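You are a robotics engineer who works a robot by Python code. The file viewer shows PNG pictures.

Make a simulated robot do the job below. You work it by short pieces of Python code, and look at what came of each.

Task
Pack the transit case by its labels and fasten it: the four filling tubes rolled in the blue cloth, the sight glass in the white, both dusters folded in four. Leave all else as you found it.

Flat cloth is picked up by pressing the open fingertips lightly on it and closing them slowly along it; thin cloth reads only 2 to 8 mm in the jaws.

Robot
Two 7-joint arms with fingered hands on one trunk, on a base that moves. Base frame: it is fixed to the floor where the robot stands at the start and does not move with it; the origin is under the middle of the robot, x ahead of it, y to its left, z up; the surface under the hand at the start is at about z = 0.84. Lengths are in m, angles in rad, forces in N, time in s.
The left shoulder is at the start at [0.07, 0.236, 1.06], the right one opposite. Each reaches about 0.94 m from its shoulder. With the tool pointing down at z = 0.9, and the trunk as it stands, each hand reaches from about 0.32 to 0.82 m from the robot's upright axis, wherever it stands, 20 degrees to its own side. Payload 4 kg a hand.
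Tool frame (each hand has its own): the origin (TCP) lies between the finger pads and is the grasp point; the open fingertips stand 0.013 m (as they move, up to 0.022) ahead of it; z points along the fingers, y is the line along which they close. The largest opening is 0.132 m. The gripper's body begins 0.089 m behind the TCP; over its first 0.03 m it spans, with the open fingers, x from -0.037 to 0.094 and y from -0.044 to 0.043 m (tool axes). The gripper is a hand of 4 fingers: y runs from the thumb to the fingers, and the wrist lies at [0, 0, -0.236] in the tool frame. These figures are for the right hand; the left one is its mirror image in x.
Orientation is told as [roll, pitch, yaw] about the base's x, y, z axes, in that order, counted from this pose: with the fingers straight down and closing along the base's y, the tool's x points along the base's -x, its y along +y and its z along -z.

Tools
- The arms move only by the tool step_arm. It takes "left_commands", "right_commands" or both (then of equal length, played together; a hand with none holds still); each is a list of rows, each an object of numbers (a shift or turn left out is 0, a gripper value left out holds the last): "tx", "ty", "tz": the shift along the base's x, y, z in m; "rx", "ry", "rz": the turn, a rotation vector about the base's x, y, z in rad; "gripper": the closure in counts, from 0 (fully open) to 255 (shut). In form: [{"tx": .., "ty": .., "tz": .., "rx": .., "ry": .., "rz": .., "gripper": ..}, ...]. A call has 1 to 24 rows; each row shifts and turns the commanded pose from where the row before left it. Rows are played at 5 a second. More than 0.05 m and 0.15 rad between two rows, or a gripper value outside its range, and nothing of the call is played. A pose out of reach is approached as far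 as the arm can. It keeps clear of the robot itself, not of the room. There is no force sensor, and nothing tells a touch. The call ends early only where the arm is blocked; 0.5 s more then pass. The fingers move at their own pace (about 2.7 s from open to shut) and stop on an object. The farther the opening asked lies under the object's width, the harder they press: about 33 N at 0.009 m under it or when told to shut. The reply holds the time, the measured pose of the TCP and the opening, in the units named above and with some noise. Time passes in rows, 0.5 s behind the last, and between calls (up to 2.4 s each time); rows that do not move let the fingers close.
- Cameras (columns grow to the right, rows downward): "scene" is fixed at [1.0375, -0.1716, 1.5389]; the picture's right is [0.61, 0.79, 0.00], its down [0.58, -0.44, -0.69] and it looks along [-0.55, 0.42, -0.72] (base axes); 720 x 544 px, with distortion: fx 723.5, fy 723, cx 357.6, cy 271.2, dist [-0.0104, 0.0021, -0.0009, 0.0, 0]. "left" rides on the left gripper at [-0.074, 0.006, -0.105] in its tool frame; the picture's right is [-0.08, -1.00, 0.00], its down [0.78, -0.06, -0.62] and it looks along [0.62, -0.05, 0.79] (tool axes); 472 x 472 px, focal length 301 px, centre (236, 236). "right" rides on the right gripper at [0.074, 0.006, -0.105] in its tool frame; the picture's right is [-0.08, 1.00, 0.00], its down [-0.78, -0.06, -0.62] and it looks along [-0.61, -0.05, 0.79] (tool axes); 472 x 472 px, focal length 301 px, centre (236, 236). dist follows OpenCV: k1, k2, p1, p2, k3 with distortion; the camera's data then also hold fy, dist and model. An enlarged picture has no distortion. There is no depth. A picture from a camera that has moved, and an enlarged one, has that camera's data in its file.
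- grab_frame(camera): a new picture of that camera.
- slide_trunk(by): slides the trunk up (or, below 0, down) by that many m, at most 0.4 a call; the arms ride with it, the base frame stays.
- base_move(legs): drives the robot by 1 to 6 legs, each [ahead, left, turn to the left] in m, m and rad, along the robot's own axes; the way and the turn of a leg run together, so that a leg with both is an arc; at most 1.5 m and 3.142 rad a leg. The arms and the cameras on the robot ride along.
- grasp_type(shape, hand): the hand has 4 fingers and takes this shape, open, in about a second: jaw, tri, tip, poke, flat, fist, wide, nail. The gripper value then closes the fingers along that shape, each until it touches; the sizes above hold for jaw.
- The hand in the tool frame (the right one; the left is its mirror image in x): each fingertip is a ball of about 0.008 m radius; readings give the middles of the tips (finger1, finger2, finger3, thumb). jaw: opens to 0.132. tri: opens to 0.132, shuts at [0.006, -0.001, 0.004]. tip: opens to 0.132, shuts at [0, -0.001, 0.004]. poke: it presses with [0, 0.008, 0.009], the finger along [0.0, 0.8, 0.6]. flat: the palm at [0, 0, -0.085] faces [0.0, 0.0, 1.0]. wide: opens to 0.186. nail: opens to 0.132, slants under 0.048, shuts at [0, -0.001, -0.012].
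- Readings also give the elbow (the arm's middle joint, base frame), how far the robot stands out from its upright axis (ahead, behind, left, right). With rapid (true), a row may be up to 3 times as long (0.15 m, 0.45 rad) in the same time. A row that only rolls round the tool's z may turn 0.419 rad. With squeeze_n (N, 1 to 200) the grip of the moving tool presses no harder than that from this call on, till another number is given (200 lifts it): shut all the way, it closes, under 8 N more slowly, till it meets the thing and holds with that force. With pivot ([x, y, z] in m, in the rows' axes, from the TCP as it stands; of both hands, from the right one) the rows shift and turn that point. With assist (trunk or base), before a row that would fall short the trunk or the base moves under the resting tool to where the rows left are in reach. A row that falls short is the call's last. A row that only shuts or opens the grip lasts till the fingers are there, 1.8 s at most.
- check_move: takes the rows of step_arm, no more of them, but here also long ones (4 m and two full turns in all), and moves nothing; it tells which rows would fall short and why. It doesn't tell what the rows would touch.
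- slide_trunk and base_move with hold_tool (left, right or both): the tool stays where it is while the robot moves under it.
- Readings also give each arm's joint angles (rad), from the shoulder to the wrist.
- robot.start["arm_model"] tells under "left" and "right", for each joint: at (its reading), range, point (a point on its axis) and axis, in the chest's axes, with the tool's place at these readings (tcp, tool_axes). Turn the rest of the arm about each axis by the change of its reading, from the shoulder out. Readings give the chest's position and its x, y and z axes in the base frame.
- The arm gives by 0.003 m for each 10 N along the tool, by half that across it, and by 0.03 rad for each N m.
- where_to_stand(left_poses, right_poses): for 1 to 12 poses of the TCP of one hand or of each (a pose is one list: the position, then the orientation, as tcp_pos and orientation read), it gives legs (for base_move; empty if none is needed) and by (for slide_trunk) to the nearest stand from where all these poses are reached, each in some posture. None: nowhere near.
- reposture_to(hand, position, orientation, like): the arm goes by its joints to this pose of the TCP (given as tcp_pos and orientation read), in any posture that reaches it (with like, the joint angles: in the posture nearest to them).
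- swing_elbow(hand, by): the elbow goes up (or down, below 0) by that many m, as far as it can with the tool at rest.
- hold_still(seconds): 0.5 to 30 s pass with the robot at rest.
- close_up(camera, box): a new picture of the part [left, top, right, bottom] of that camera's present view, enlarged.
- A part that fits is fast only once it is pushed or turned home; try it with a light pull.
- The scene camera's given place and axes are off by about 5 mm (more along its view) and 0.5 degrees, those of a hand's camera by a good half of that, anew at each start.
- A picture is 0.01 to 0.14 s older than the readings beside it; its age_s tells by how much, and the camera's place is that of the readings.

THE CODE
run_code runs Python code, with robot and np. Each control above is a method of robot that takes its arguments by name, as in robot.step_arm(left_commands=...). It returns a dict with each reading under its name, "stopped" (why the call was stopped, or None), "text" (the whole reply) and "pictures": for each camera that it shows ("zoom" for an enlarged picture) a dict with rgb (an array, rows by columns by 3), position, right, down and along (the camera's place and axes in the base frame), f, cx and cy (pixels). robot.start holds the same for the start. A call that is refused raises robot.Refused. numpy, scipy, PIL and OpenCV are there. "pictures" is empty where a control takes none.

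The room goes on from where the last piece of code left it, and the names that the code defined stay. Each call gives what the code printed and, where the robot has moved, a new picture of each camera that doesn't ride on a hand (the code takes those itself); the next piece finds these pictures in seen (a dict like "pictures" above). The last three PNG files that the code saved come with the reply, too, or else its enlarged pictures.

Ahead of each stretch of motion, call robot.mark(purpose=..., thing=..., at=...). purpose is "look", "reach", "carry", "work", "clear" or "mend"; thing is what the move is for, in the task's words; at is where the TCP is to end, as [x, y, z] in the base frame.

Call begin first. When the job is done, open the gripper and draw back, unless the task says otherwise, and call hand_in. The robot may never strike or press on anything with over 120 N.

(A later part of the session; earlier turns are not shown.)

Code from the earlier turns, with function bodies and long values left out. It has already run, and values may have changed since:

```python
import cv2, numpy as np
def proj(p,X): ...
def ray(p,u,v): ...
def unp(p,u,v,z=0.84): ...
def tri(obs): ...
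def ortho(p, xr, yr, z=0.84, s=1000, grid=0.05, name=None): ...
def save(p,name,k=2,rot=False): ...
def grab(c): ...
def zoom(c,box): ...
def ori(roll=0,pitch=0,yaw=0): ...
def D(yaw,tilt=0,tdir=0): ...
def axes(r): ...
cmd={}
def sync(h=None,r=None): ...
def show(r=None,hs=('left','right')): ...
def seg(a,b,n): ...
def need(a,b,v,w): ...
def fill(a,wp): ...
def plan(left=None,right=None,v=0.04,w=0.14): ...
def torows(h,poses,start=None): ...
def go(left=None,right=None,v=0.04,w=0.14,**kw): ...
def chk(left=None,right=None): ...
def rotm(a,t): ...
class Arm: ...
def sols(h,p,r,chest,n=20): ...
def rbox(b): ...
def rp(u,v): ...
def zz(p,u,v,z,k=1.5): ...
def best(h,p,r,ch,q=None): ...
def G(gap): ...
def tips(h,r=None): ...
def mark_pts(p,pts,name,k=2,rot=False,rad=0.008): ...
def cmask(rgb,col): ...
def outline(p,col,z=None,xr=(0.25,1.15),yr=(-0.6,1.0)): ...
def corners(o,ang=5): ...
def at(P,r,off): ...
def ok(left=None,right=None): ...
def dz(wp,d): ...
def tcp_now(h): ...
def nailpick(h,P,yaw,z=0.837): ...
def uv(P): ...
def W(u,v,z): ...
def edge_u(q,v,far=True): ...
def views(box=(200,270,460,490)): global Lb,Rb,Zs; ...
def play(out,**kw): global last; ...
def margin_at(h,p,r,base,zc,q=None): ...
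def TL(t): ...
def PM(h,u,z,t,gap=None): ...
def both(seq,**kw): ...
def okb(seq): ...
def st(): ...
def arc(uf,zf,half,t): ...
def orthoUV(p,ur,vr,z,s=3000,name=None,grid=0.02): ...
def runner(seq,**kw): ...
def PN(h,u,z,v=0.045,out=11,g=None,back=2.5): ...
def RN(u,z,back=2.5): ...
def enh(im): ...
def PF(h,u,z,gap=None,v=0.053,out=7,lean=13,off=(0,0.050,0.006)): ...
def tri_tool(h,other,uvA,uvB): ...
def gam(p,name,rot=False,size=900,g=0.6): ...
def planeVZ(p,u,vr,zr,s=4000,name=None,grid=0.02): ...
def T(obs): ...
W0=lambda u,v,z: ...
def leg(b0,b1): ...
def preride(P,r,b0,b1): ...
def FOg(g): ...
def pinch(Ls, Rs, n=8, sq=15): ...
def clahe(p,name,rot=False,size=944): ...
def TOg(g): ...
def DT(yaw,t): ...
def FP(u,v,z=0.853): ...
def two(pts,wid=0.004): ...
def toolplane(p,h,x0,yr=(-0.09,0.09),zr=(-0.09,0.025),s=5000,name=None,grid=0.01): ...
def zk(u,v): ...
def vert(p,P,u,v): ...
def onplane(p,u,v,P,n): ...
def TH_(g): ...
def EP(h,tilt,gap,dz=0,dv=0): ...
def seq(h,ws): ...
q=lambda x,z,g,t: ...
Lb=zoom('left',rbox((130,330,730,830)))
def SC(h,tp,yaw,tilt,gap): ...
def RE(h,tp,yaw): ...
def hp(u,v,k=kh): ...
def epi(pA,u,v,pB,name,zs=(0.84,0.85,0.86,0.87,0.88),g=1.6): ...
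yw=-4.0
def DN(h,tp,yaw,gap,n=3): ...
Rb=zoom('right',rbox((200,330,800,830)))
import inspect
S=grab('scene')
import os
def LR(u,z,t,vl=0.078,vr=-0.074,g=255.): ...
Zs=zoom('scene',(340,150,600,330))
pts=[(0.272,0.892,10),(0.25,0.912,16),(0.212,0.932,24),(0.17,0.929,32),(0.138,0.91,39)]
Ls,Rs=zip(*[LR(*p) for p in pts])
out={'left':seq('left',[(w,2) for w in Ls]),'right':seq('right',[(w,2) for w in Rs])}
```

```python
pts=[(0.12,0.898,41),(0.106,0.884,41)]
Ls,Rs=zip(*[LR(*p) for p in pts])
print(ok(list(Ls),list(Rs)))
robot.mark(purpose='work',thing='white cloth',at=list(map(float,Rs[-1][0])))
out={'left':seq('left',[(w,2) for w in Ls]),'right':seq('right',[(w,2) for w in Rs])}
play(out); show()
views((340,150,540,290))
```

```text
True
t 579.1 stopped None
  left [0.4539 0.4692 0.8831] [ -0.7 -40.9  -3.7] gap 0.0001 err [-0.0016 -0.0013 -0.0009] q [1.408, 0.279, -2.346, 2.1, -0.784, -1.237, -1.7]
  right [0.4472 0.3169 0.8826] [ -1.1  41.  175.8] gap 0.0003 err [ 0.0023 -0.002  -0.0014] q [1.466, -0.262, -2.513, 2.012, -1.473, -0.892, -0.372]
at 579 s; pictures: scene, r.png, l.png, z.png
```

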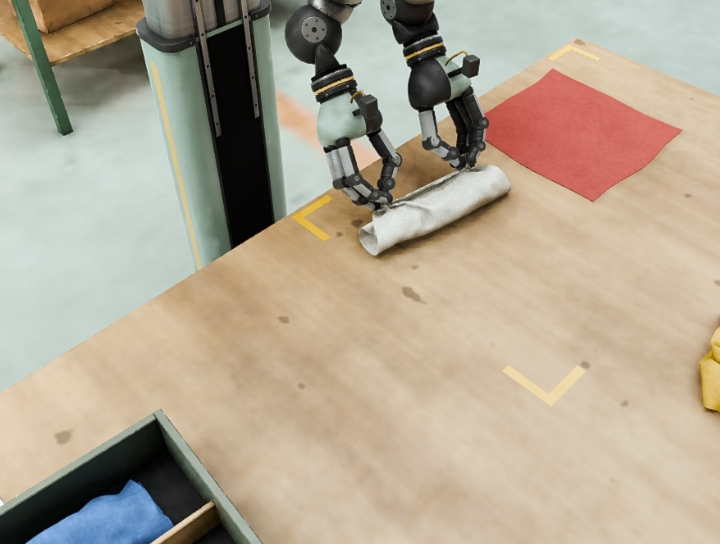

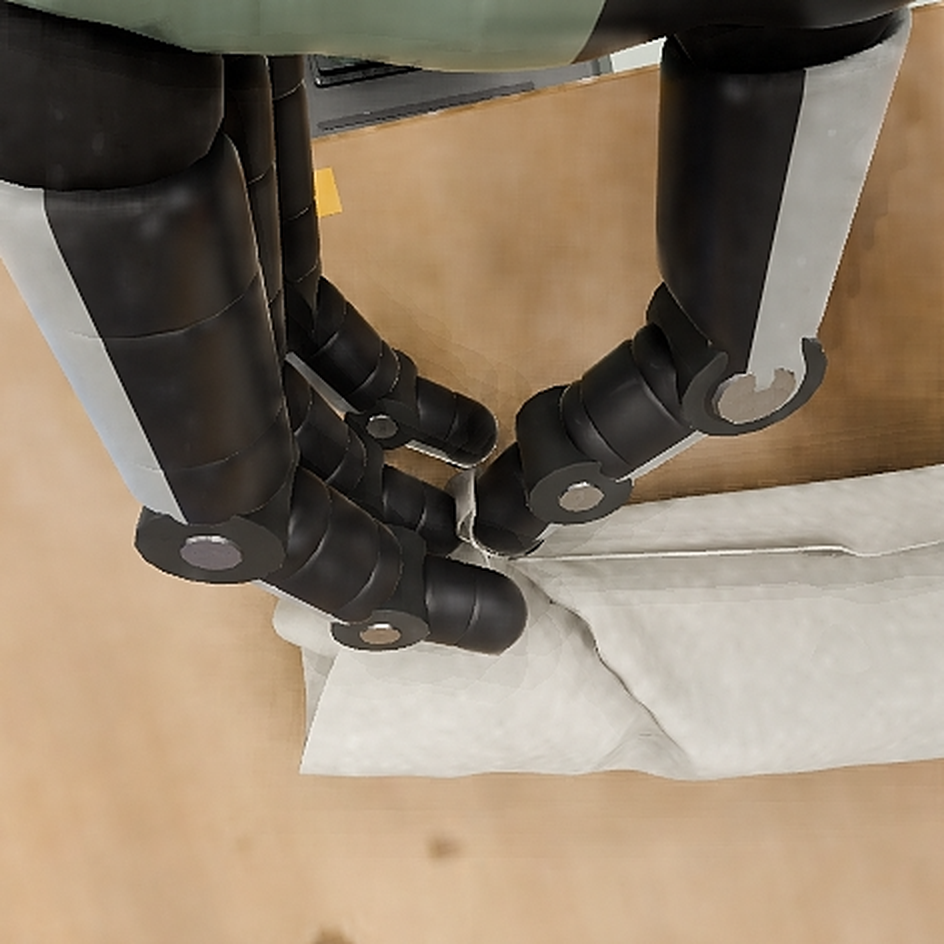

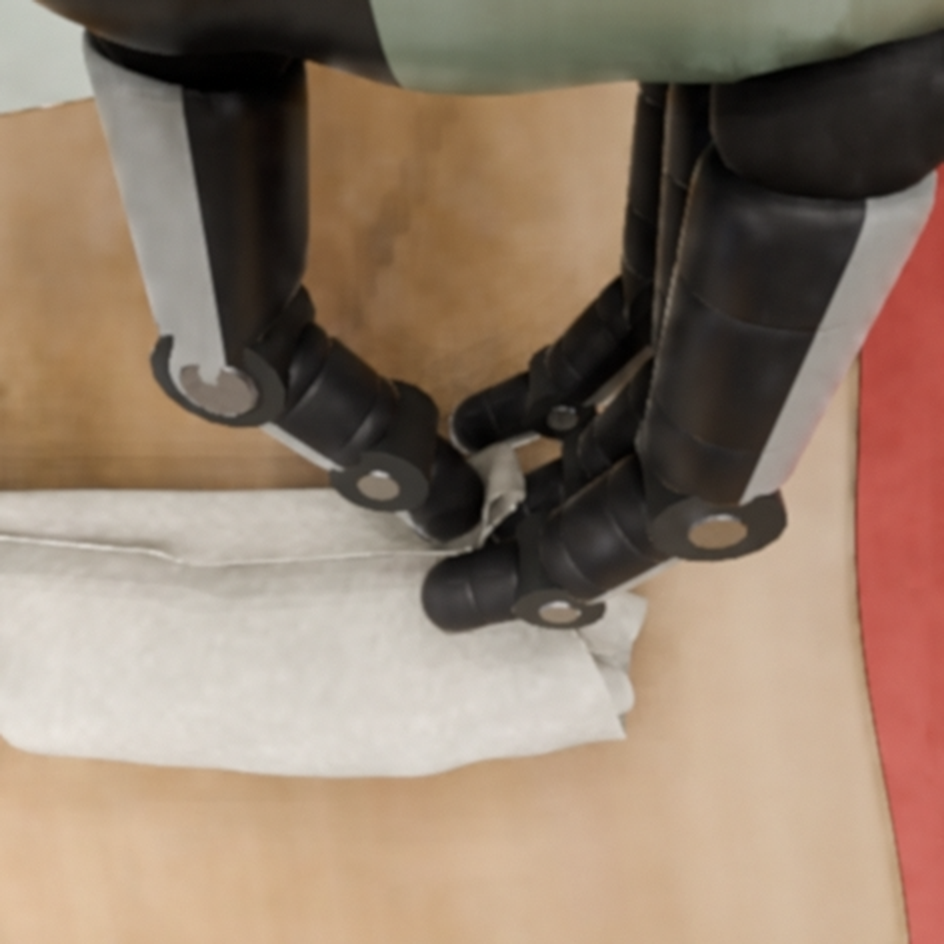

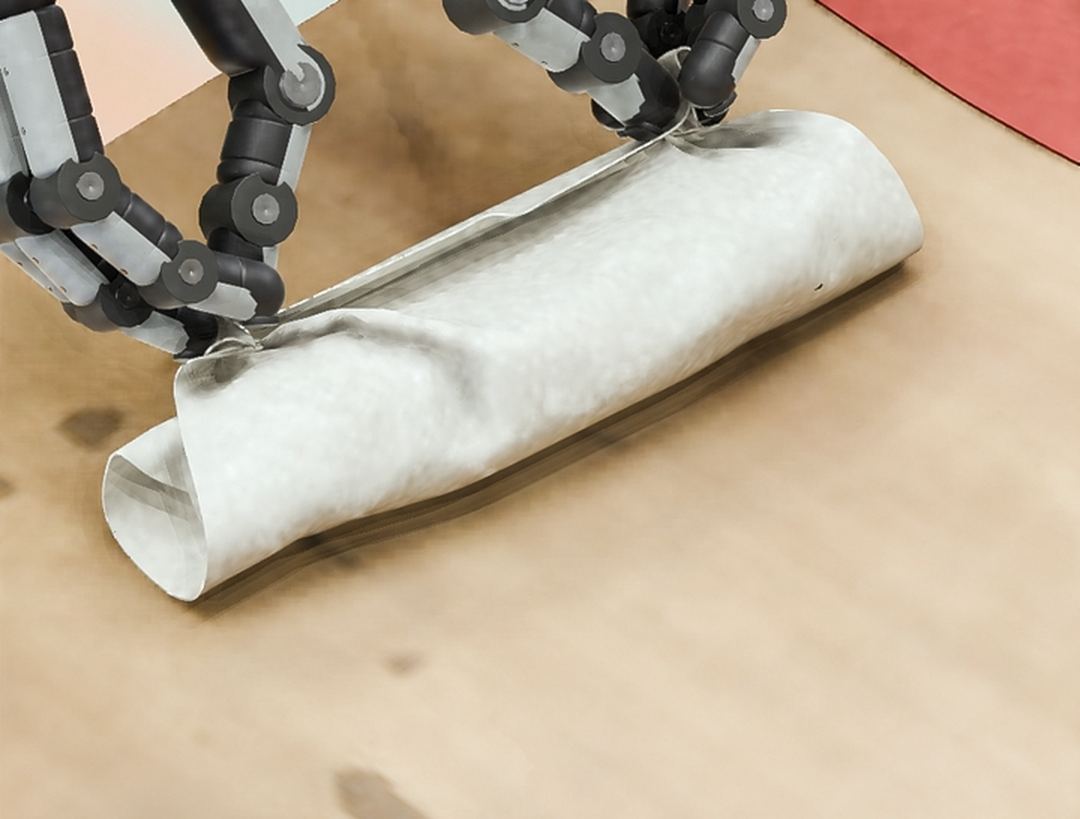

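```python
ws=[(LR(0.105,0.877,40,g=G(0.03)),2),(LR(0.105,0.877,40,g=G(0.035)),4),(LR(0.082,0.882,33,g=G(0.04)),3),(LR(0.075,0.90,25,g=G(0.045)),2)]
print(ok([w[0][0] for w in ws],[w[0][1] for w in ws]))
robot.mark(purpose='clear',thing='white cloth',at=list(map(float,ws[-1][0][1][0])))
out={'left':seq('left',[(w[0],n) for w,n in ws]),'right':seq('right',[(w[1],n) for w,n in ws])}
play(out); show()
views((340,150,540,290))
```

```text
True
t 582.4 stopped None
  left [0.4242 0.4744 0.9009] [ -0.1 -25.   -4.2] gap 0.0434 err [-0.0003  0.0017  0.0009] q [1.429, 0.367, -2.129, 2.168, -1.112, -0.88, -1.58]
  right [0.416  0.3149 0.8994] [ -0.2  24.9 176. ] gap 0.0438 err [ 0.0021 -0.0062 -0.0006] q [1.607, -0.037, -2.356, 2.159, -1.19, -0.707, -0.761]
at 582 s; pictures: scene, r.png, l.png, z.png
```

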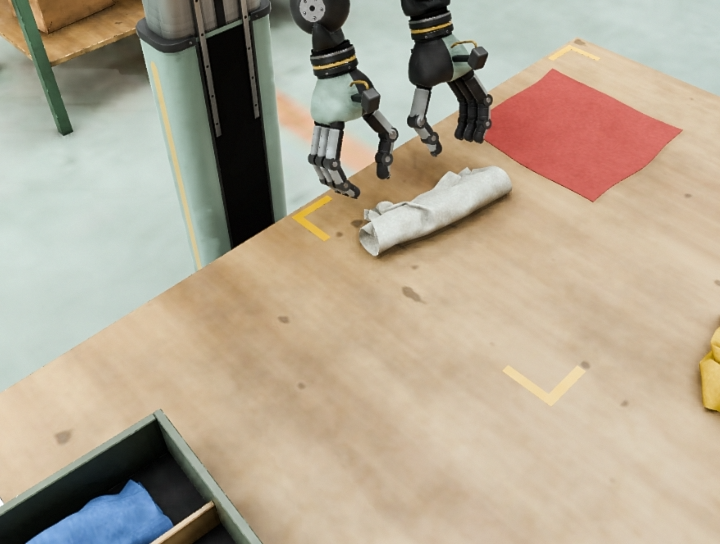

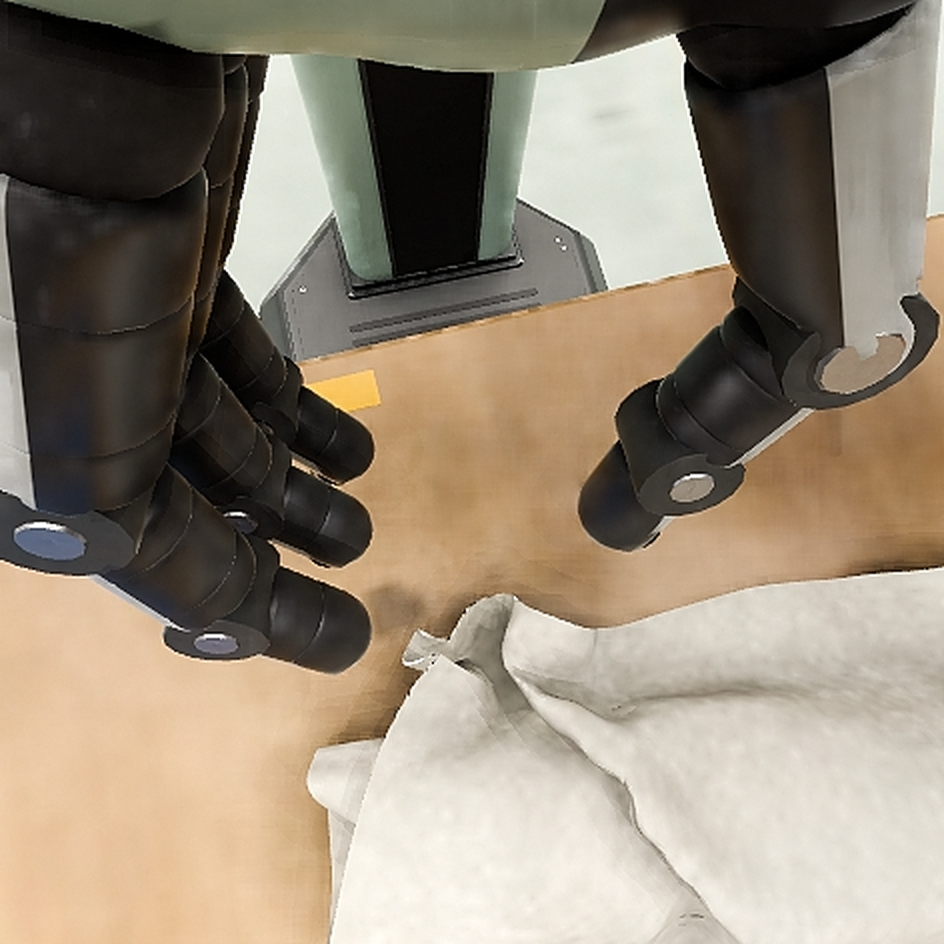

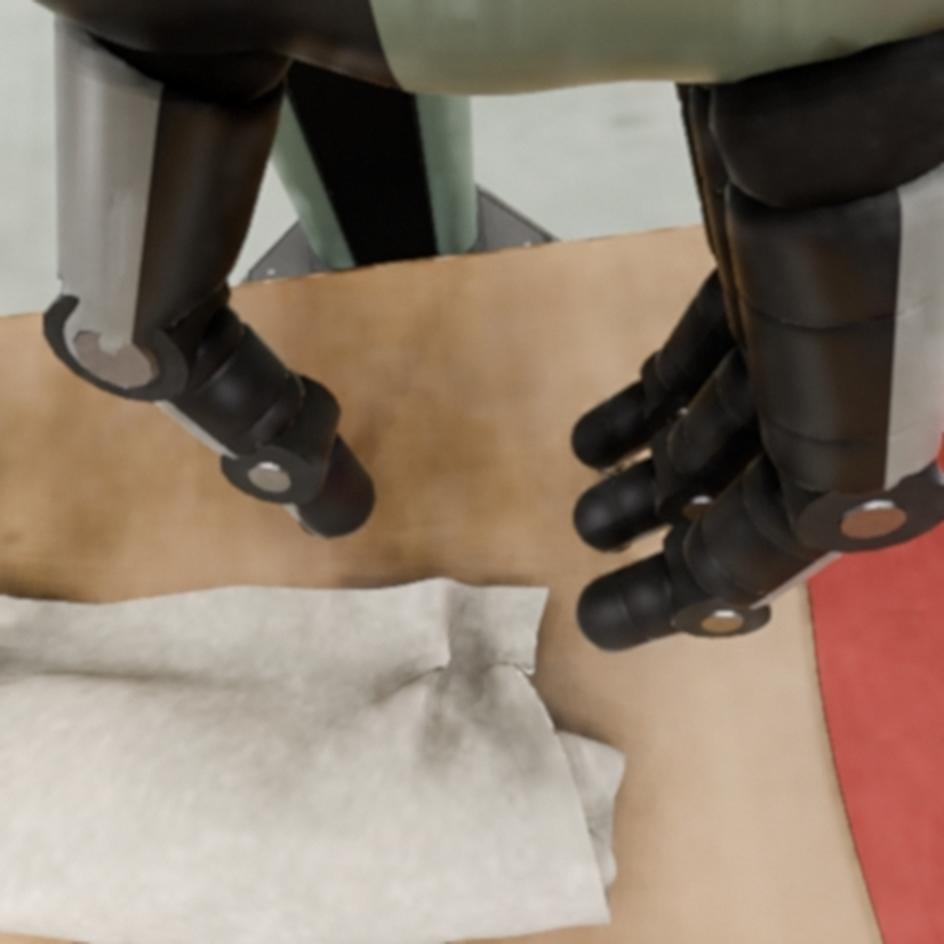

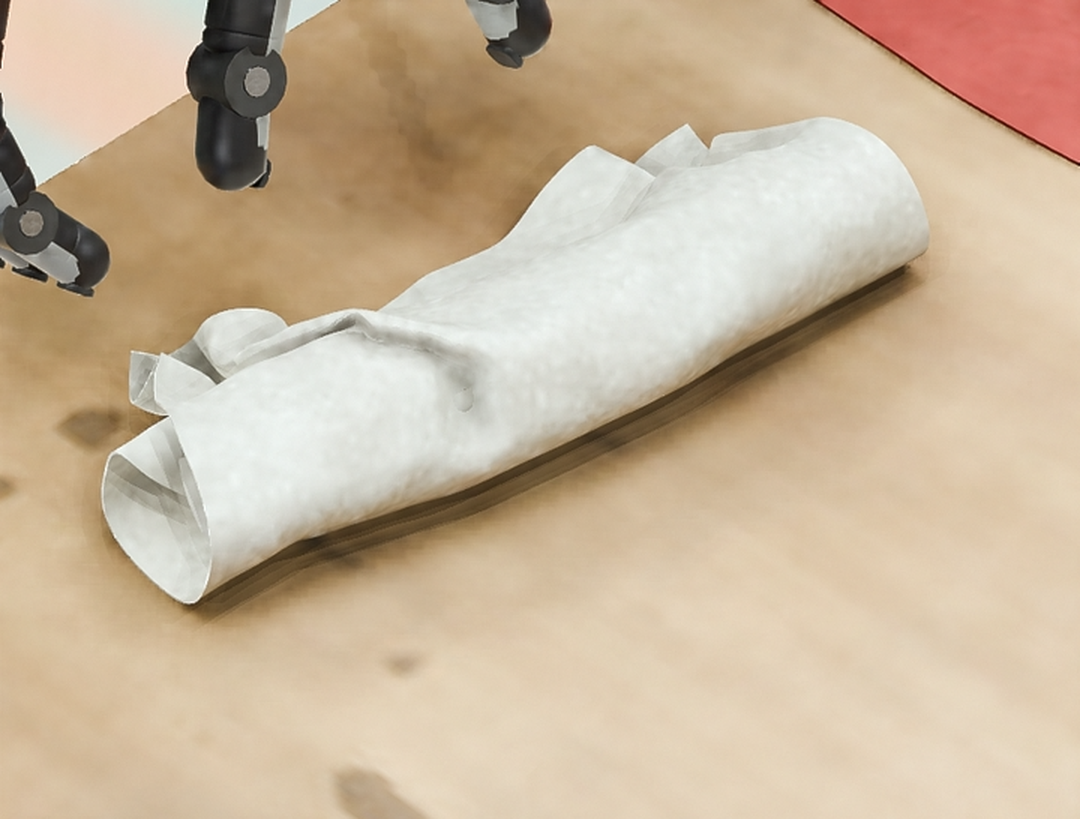

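```python
orthoUV(Zs,(0.06,0.24),(-0.16,0.16),0.86,3200,'o.png')
orthoUV(Rb,(0.06,0.24),(-0.16,0.16),0.87,3200,'o2.png')
orthoUV(Lb,(0.06,0.24),(-0.16,0.16),0.87,3200,'o3.png')
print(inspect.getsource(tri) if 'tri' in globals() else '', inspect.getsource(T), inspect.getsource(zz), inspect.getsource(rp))
def uvz(P): return np.r_[uv(P),P[2]].round(4)
for a,b in (((Lb,547,588),(Zs,688,124)),((Lb,443,578),(Zs,595,146))):
    try:
        P=T([(a[0],*rp(a[1],a[2])),(b[0],b[1]/1.5,b[2]/1.5)]); print(P)
    except Exception as e: print('e',e)
```

```text
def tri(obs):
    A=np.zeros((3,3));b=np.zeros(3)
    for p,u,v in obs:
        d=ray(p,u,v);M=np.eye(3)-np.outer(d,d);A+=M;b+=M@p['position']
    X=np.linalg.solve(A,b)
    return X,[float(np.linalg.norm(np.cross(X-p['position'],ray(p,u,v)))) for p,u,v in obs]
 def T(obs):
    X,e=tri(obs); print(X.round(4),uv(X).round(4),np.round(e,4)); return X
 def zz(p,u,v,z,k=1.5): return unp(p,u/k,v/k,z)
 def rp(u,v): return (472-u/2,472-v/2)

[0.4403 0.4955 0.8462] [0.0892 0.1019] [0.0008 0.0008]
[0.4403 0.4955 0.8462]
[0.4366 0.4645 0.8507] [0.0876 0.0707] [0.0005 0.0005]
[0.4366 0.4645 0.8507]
at 582 s; pictures: o.png, o2.png, o3.png
```

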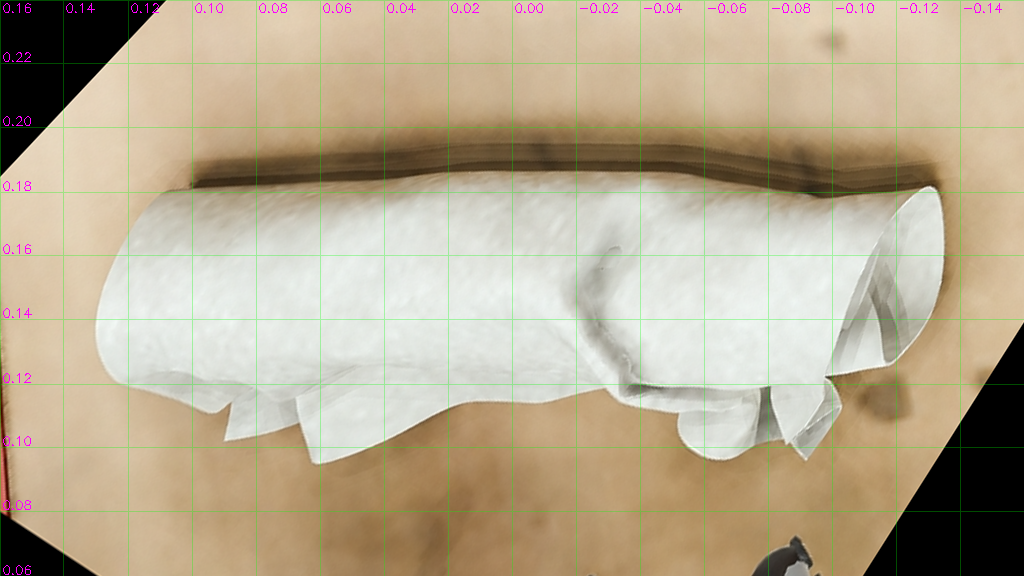

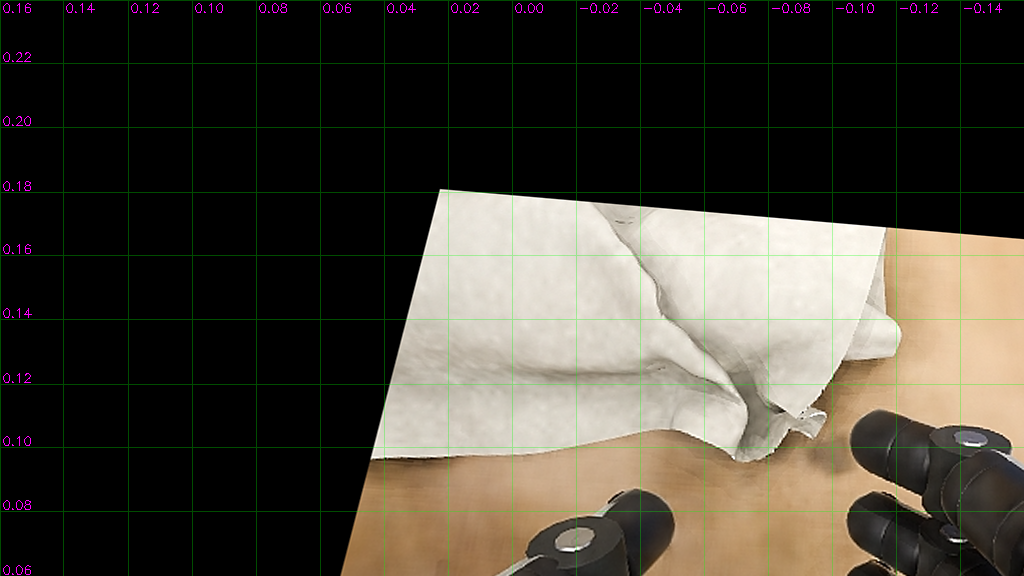

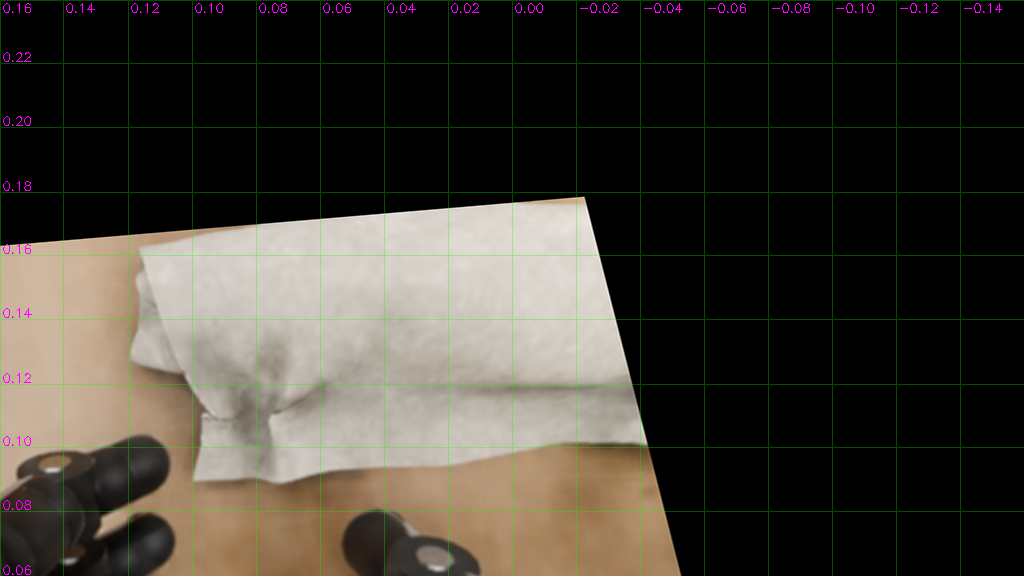

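```python
Lw=[(W(0.07,0.16,0.94),D(yw,12,yw),G(0.057)),(W(0.075,0.24,0.99),D(yw),G(0.057))]
Rw=[(W(0.09,-0.075,0.925),D(180+yw-25,17,yw),G(0.07)),(W(0.13,-0.04,0.93),D(180+yw-62,6,yw),G(0.09)),(W(0.157,-0.003,0.905),D(90+yw),G(0.09))]
print(ok(Lw,Rw))
robot.mark(purpose='reach',thing='sight glass rolled in the white cloth',at=list(map(float,W(0.157,-0.003,0.861))))
out={'left':seq('left',[(Lw[0],5),(Lw[1],8)]),'right':seq('right',[(Rw[0],4),(Rw[1],5),(Rw[2],4)])}
play(out); show()
views((340,150,540,290))
```

```text
Traceback (most recent call last):
  File "code222", line 3, in <module>
    print(ok(Lw,Rw))
          ~~^^^^^^^
  File "code22", line 4, in ok
    with contextlib.redirect_stdout(io.StringIO()): r=chk(left,right)
                                                      ~~~^^^^^^^^^^^^
  File "code3", line 70, in chk
    r=robot.check_move(**args); print(r['text']); return r
Refused: give rows for one hand, or as many for the one as for the other
at 582 s; pictures: none, as the robot has not moved
```

```python
print(ok(Lw+[Lw[-1]],Rw))
robot.mark(purpose='reach',thing='sight glass rolled in the white cloth',at=list(map(float,W(0.157,-0.003,0.861))))
out={'left':seq('left',[(Lw[0],5),(Lw[1],8)]),'right':seq('right',[(Rw[0],4),(Rw[1],5),(Rw[2],4)])}
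play(out); show()
views((340,150,540,290))
```

```text
True
t 585.6 stopped None
  left [0.4367 0.6351 0.9902] [-0.3 -0.1 -3.8] gap 0.0557 err [0.0009 0.0008 0.0002] q [1.77, 0.852, -2.072, 2.124, -1.196, -0.07, -2.079]
  right [0.5006 0.3815 0.9035] [-0.6 -0.1 86.3] gap 0.0884 err [-0.0001 -0.0047 -0.0015] q [1.513, 0.188, -2.002, 1.634, -1.131, -0.094, 0.033]
at 586 s; pictures: scene, r.png, l.png, z.png
```

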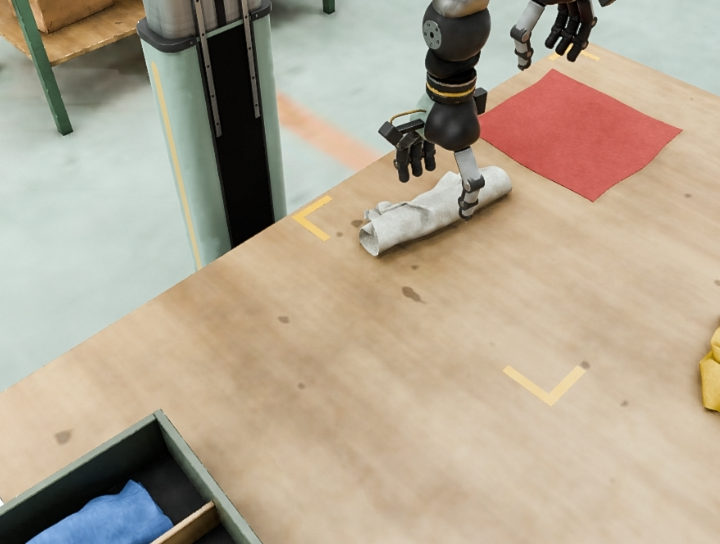

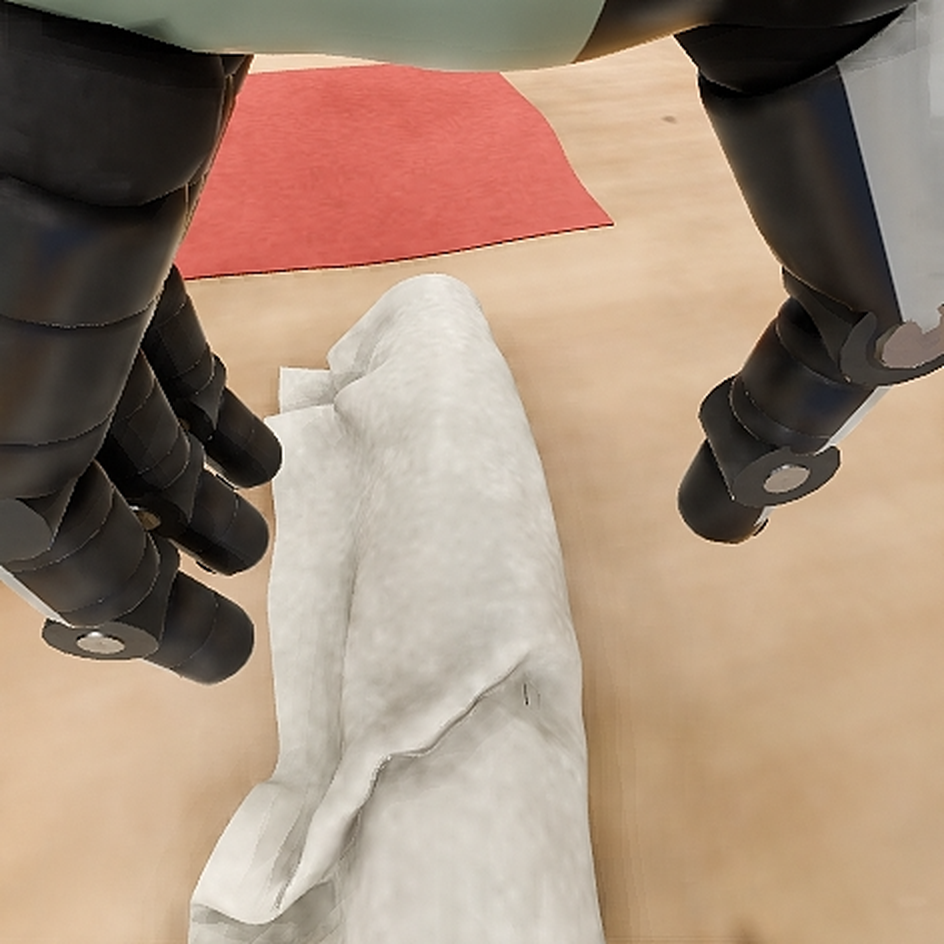

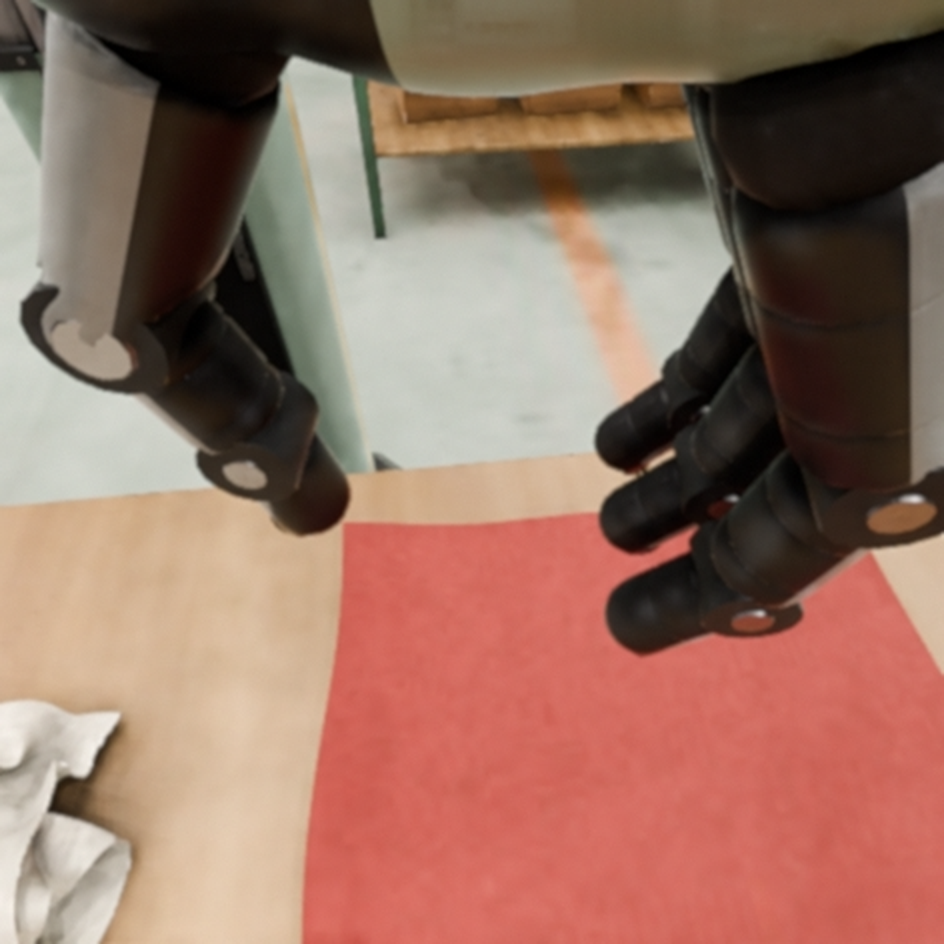

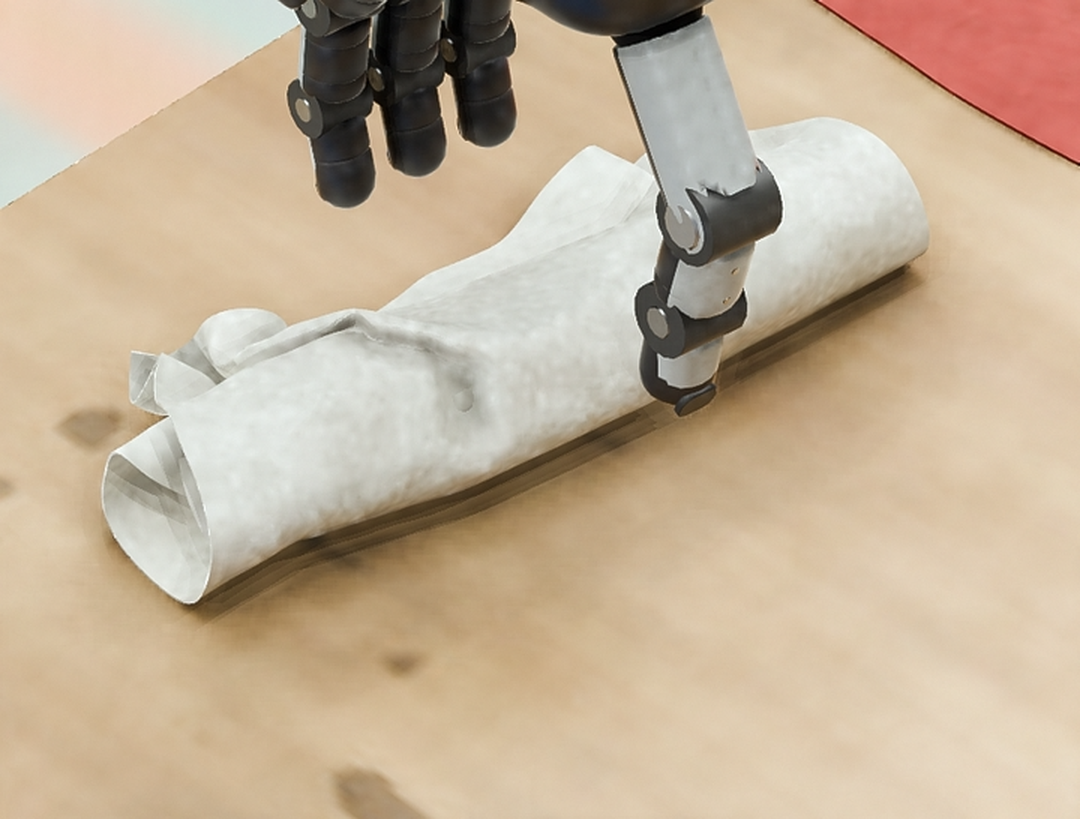

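```python
Lred=Lb
orthoUV(Rb,(0.06,0.24),(-0.12,0.16),0.86,3200,'o2.png')
print(uv(tips('right')).round(4),tips('right')[:,2])
```

```text
[[ 0.1046 -0.0307]
 [ 0.1041 -0.0082]
 [ 0.1053  0.0148]
 [ 0.2112 -0.0077]] [0.898  0.8982 0.8973 0.9007]
at 586 s; pictures: o2.png
```

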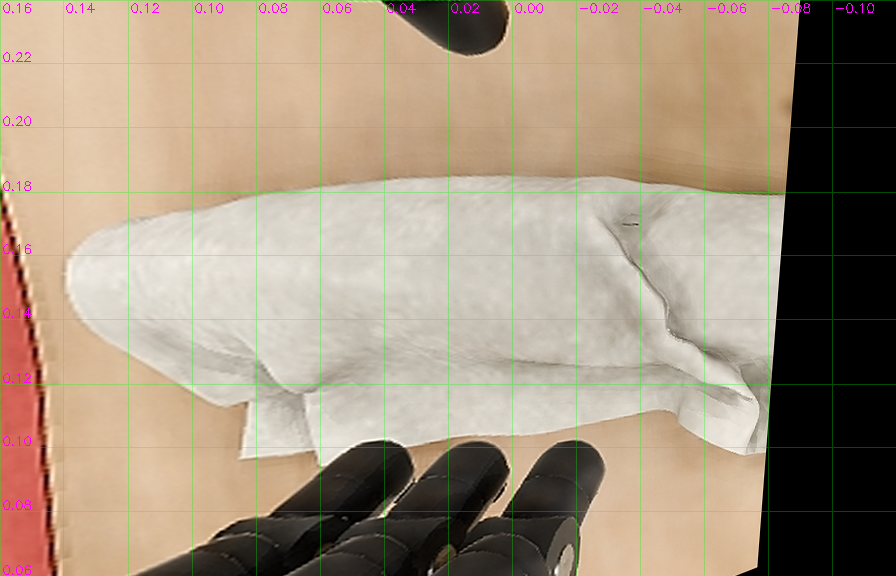

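```python
rg=D(90+yw); Pg=W(0.1555,0.0,0.8625)
robot.mark(purpose='reach',thing='sight glass rolled in the white cloth',at=list(map(float,Pg)))
out={'right':seq('right',[((W(0.155,0.0,0.876),rg,G(0.082)),2),((Pg,rg,G(0.072)),2),((Pg,rg,G(0.042)),6),((Pg,rg,G(0.018)),5),((Pg,rg,G(0.018)),2)])}
play(out,squeeze_n=14); show(hs=('right',))
print(uv(tips('right')).round(4),tips('right')[:,2])
views((340,150,540,290))
```

```text
t 590.9 stopped None
  right [0.5013 0.3859 0.8607] [-0.5 -0.2 86.2] gap 0.0359 err [ 0.0019 -0.0034 -0.0018] q [1.445, 0.145, -2.059, 1.538, -1.058, -0.122, -0.01]
[[ 0.1326 -0.0263]
 [ 0.1318 -0.0034]
 [ 0.1318  0.0199]
 [ 0.1826 -0.0031]] [0.8553 0.8562 0.8552 0.858 ]
at 592 s; pictures: scene, r.png, l.png, z.png
```

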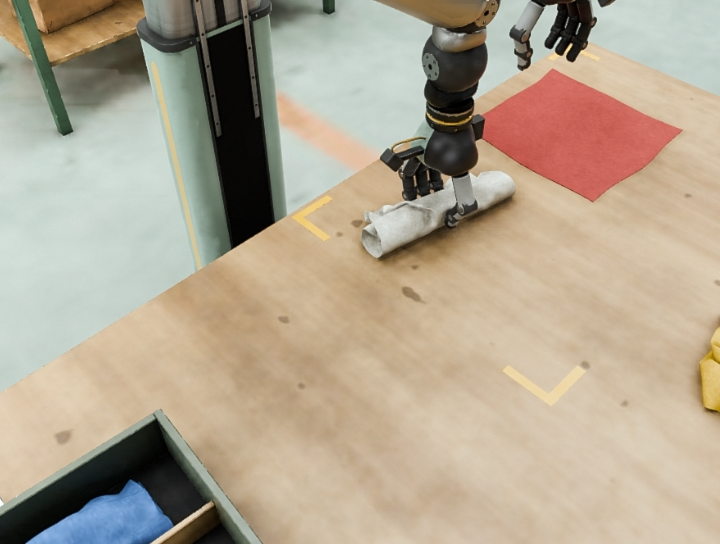

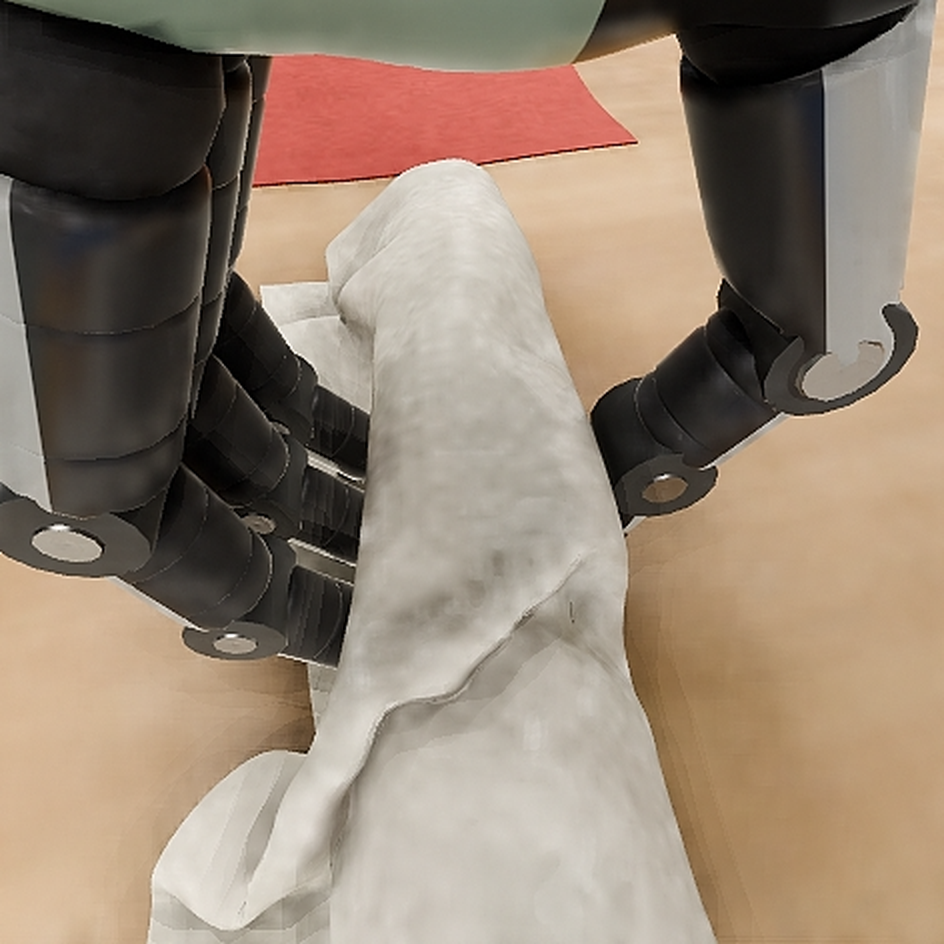

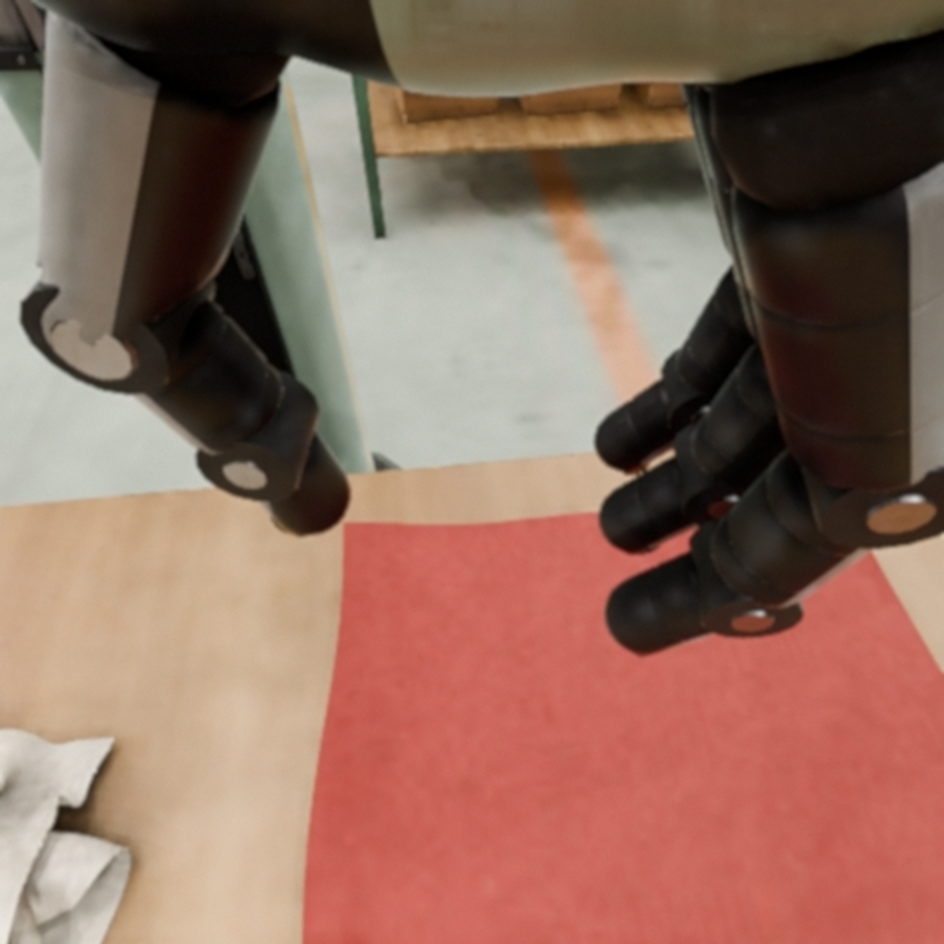

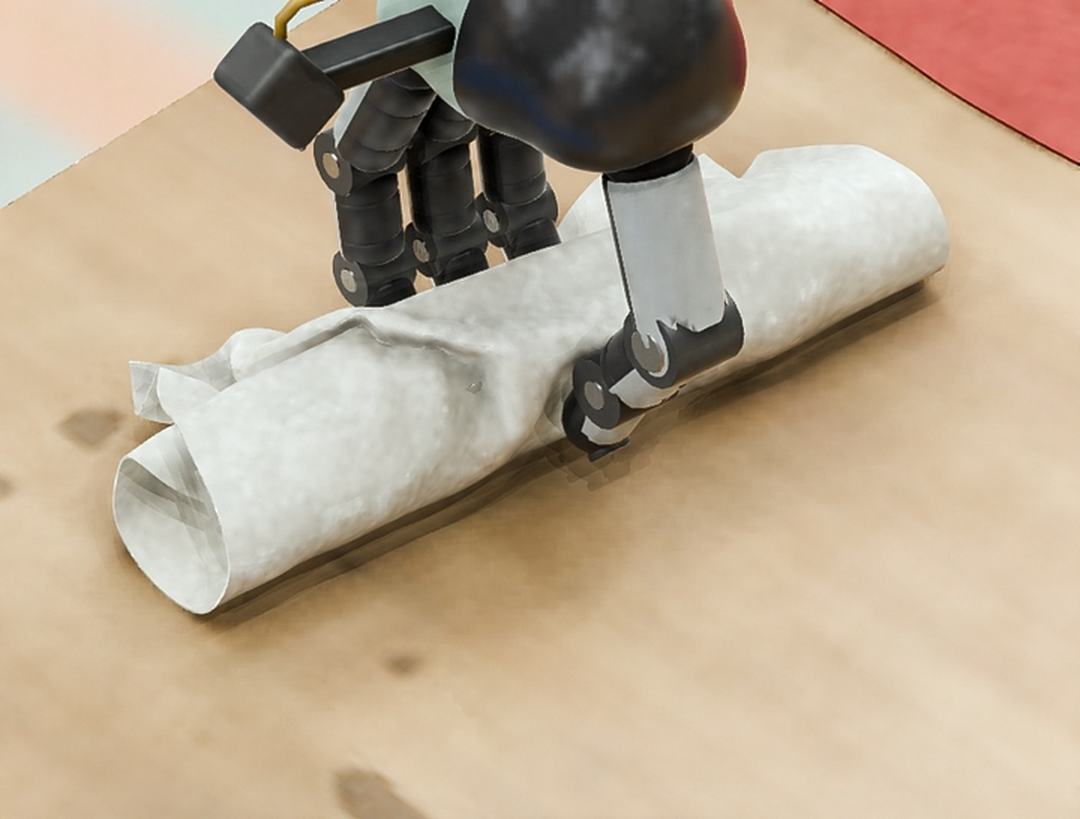

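```python
robot.mark(purpose='carry',thing='sight glass rolled in the white cloth',at=[0.762,-0.268,0.875])
g=cmd['right'][2]
out={'right':seq('right',[((Pg+[0,0,0.012],rg,g),2),((Pg+[0,0,0.04],rg,g),2)])}
play(out); show(hs=('right',))
views((340,130,540,280))
```

```text
t 593.7 stopped None
  right [0.5006 0.3836 0.9014] [-0.5 -0.2 86.2] gap 0.0342 err [ 0.0012 -0.0057 -0.0011] q [1.511, 0.178, -2.011, 1.625, -1.121, -0.096, 0.035]
at 594 s; pictures: scene, r.png, l.png, z.png
```

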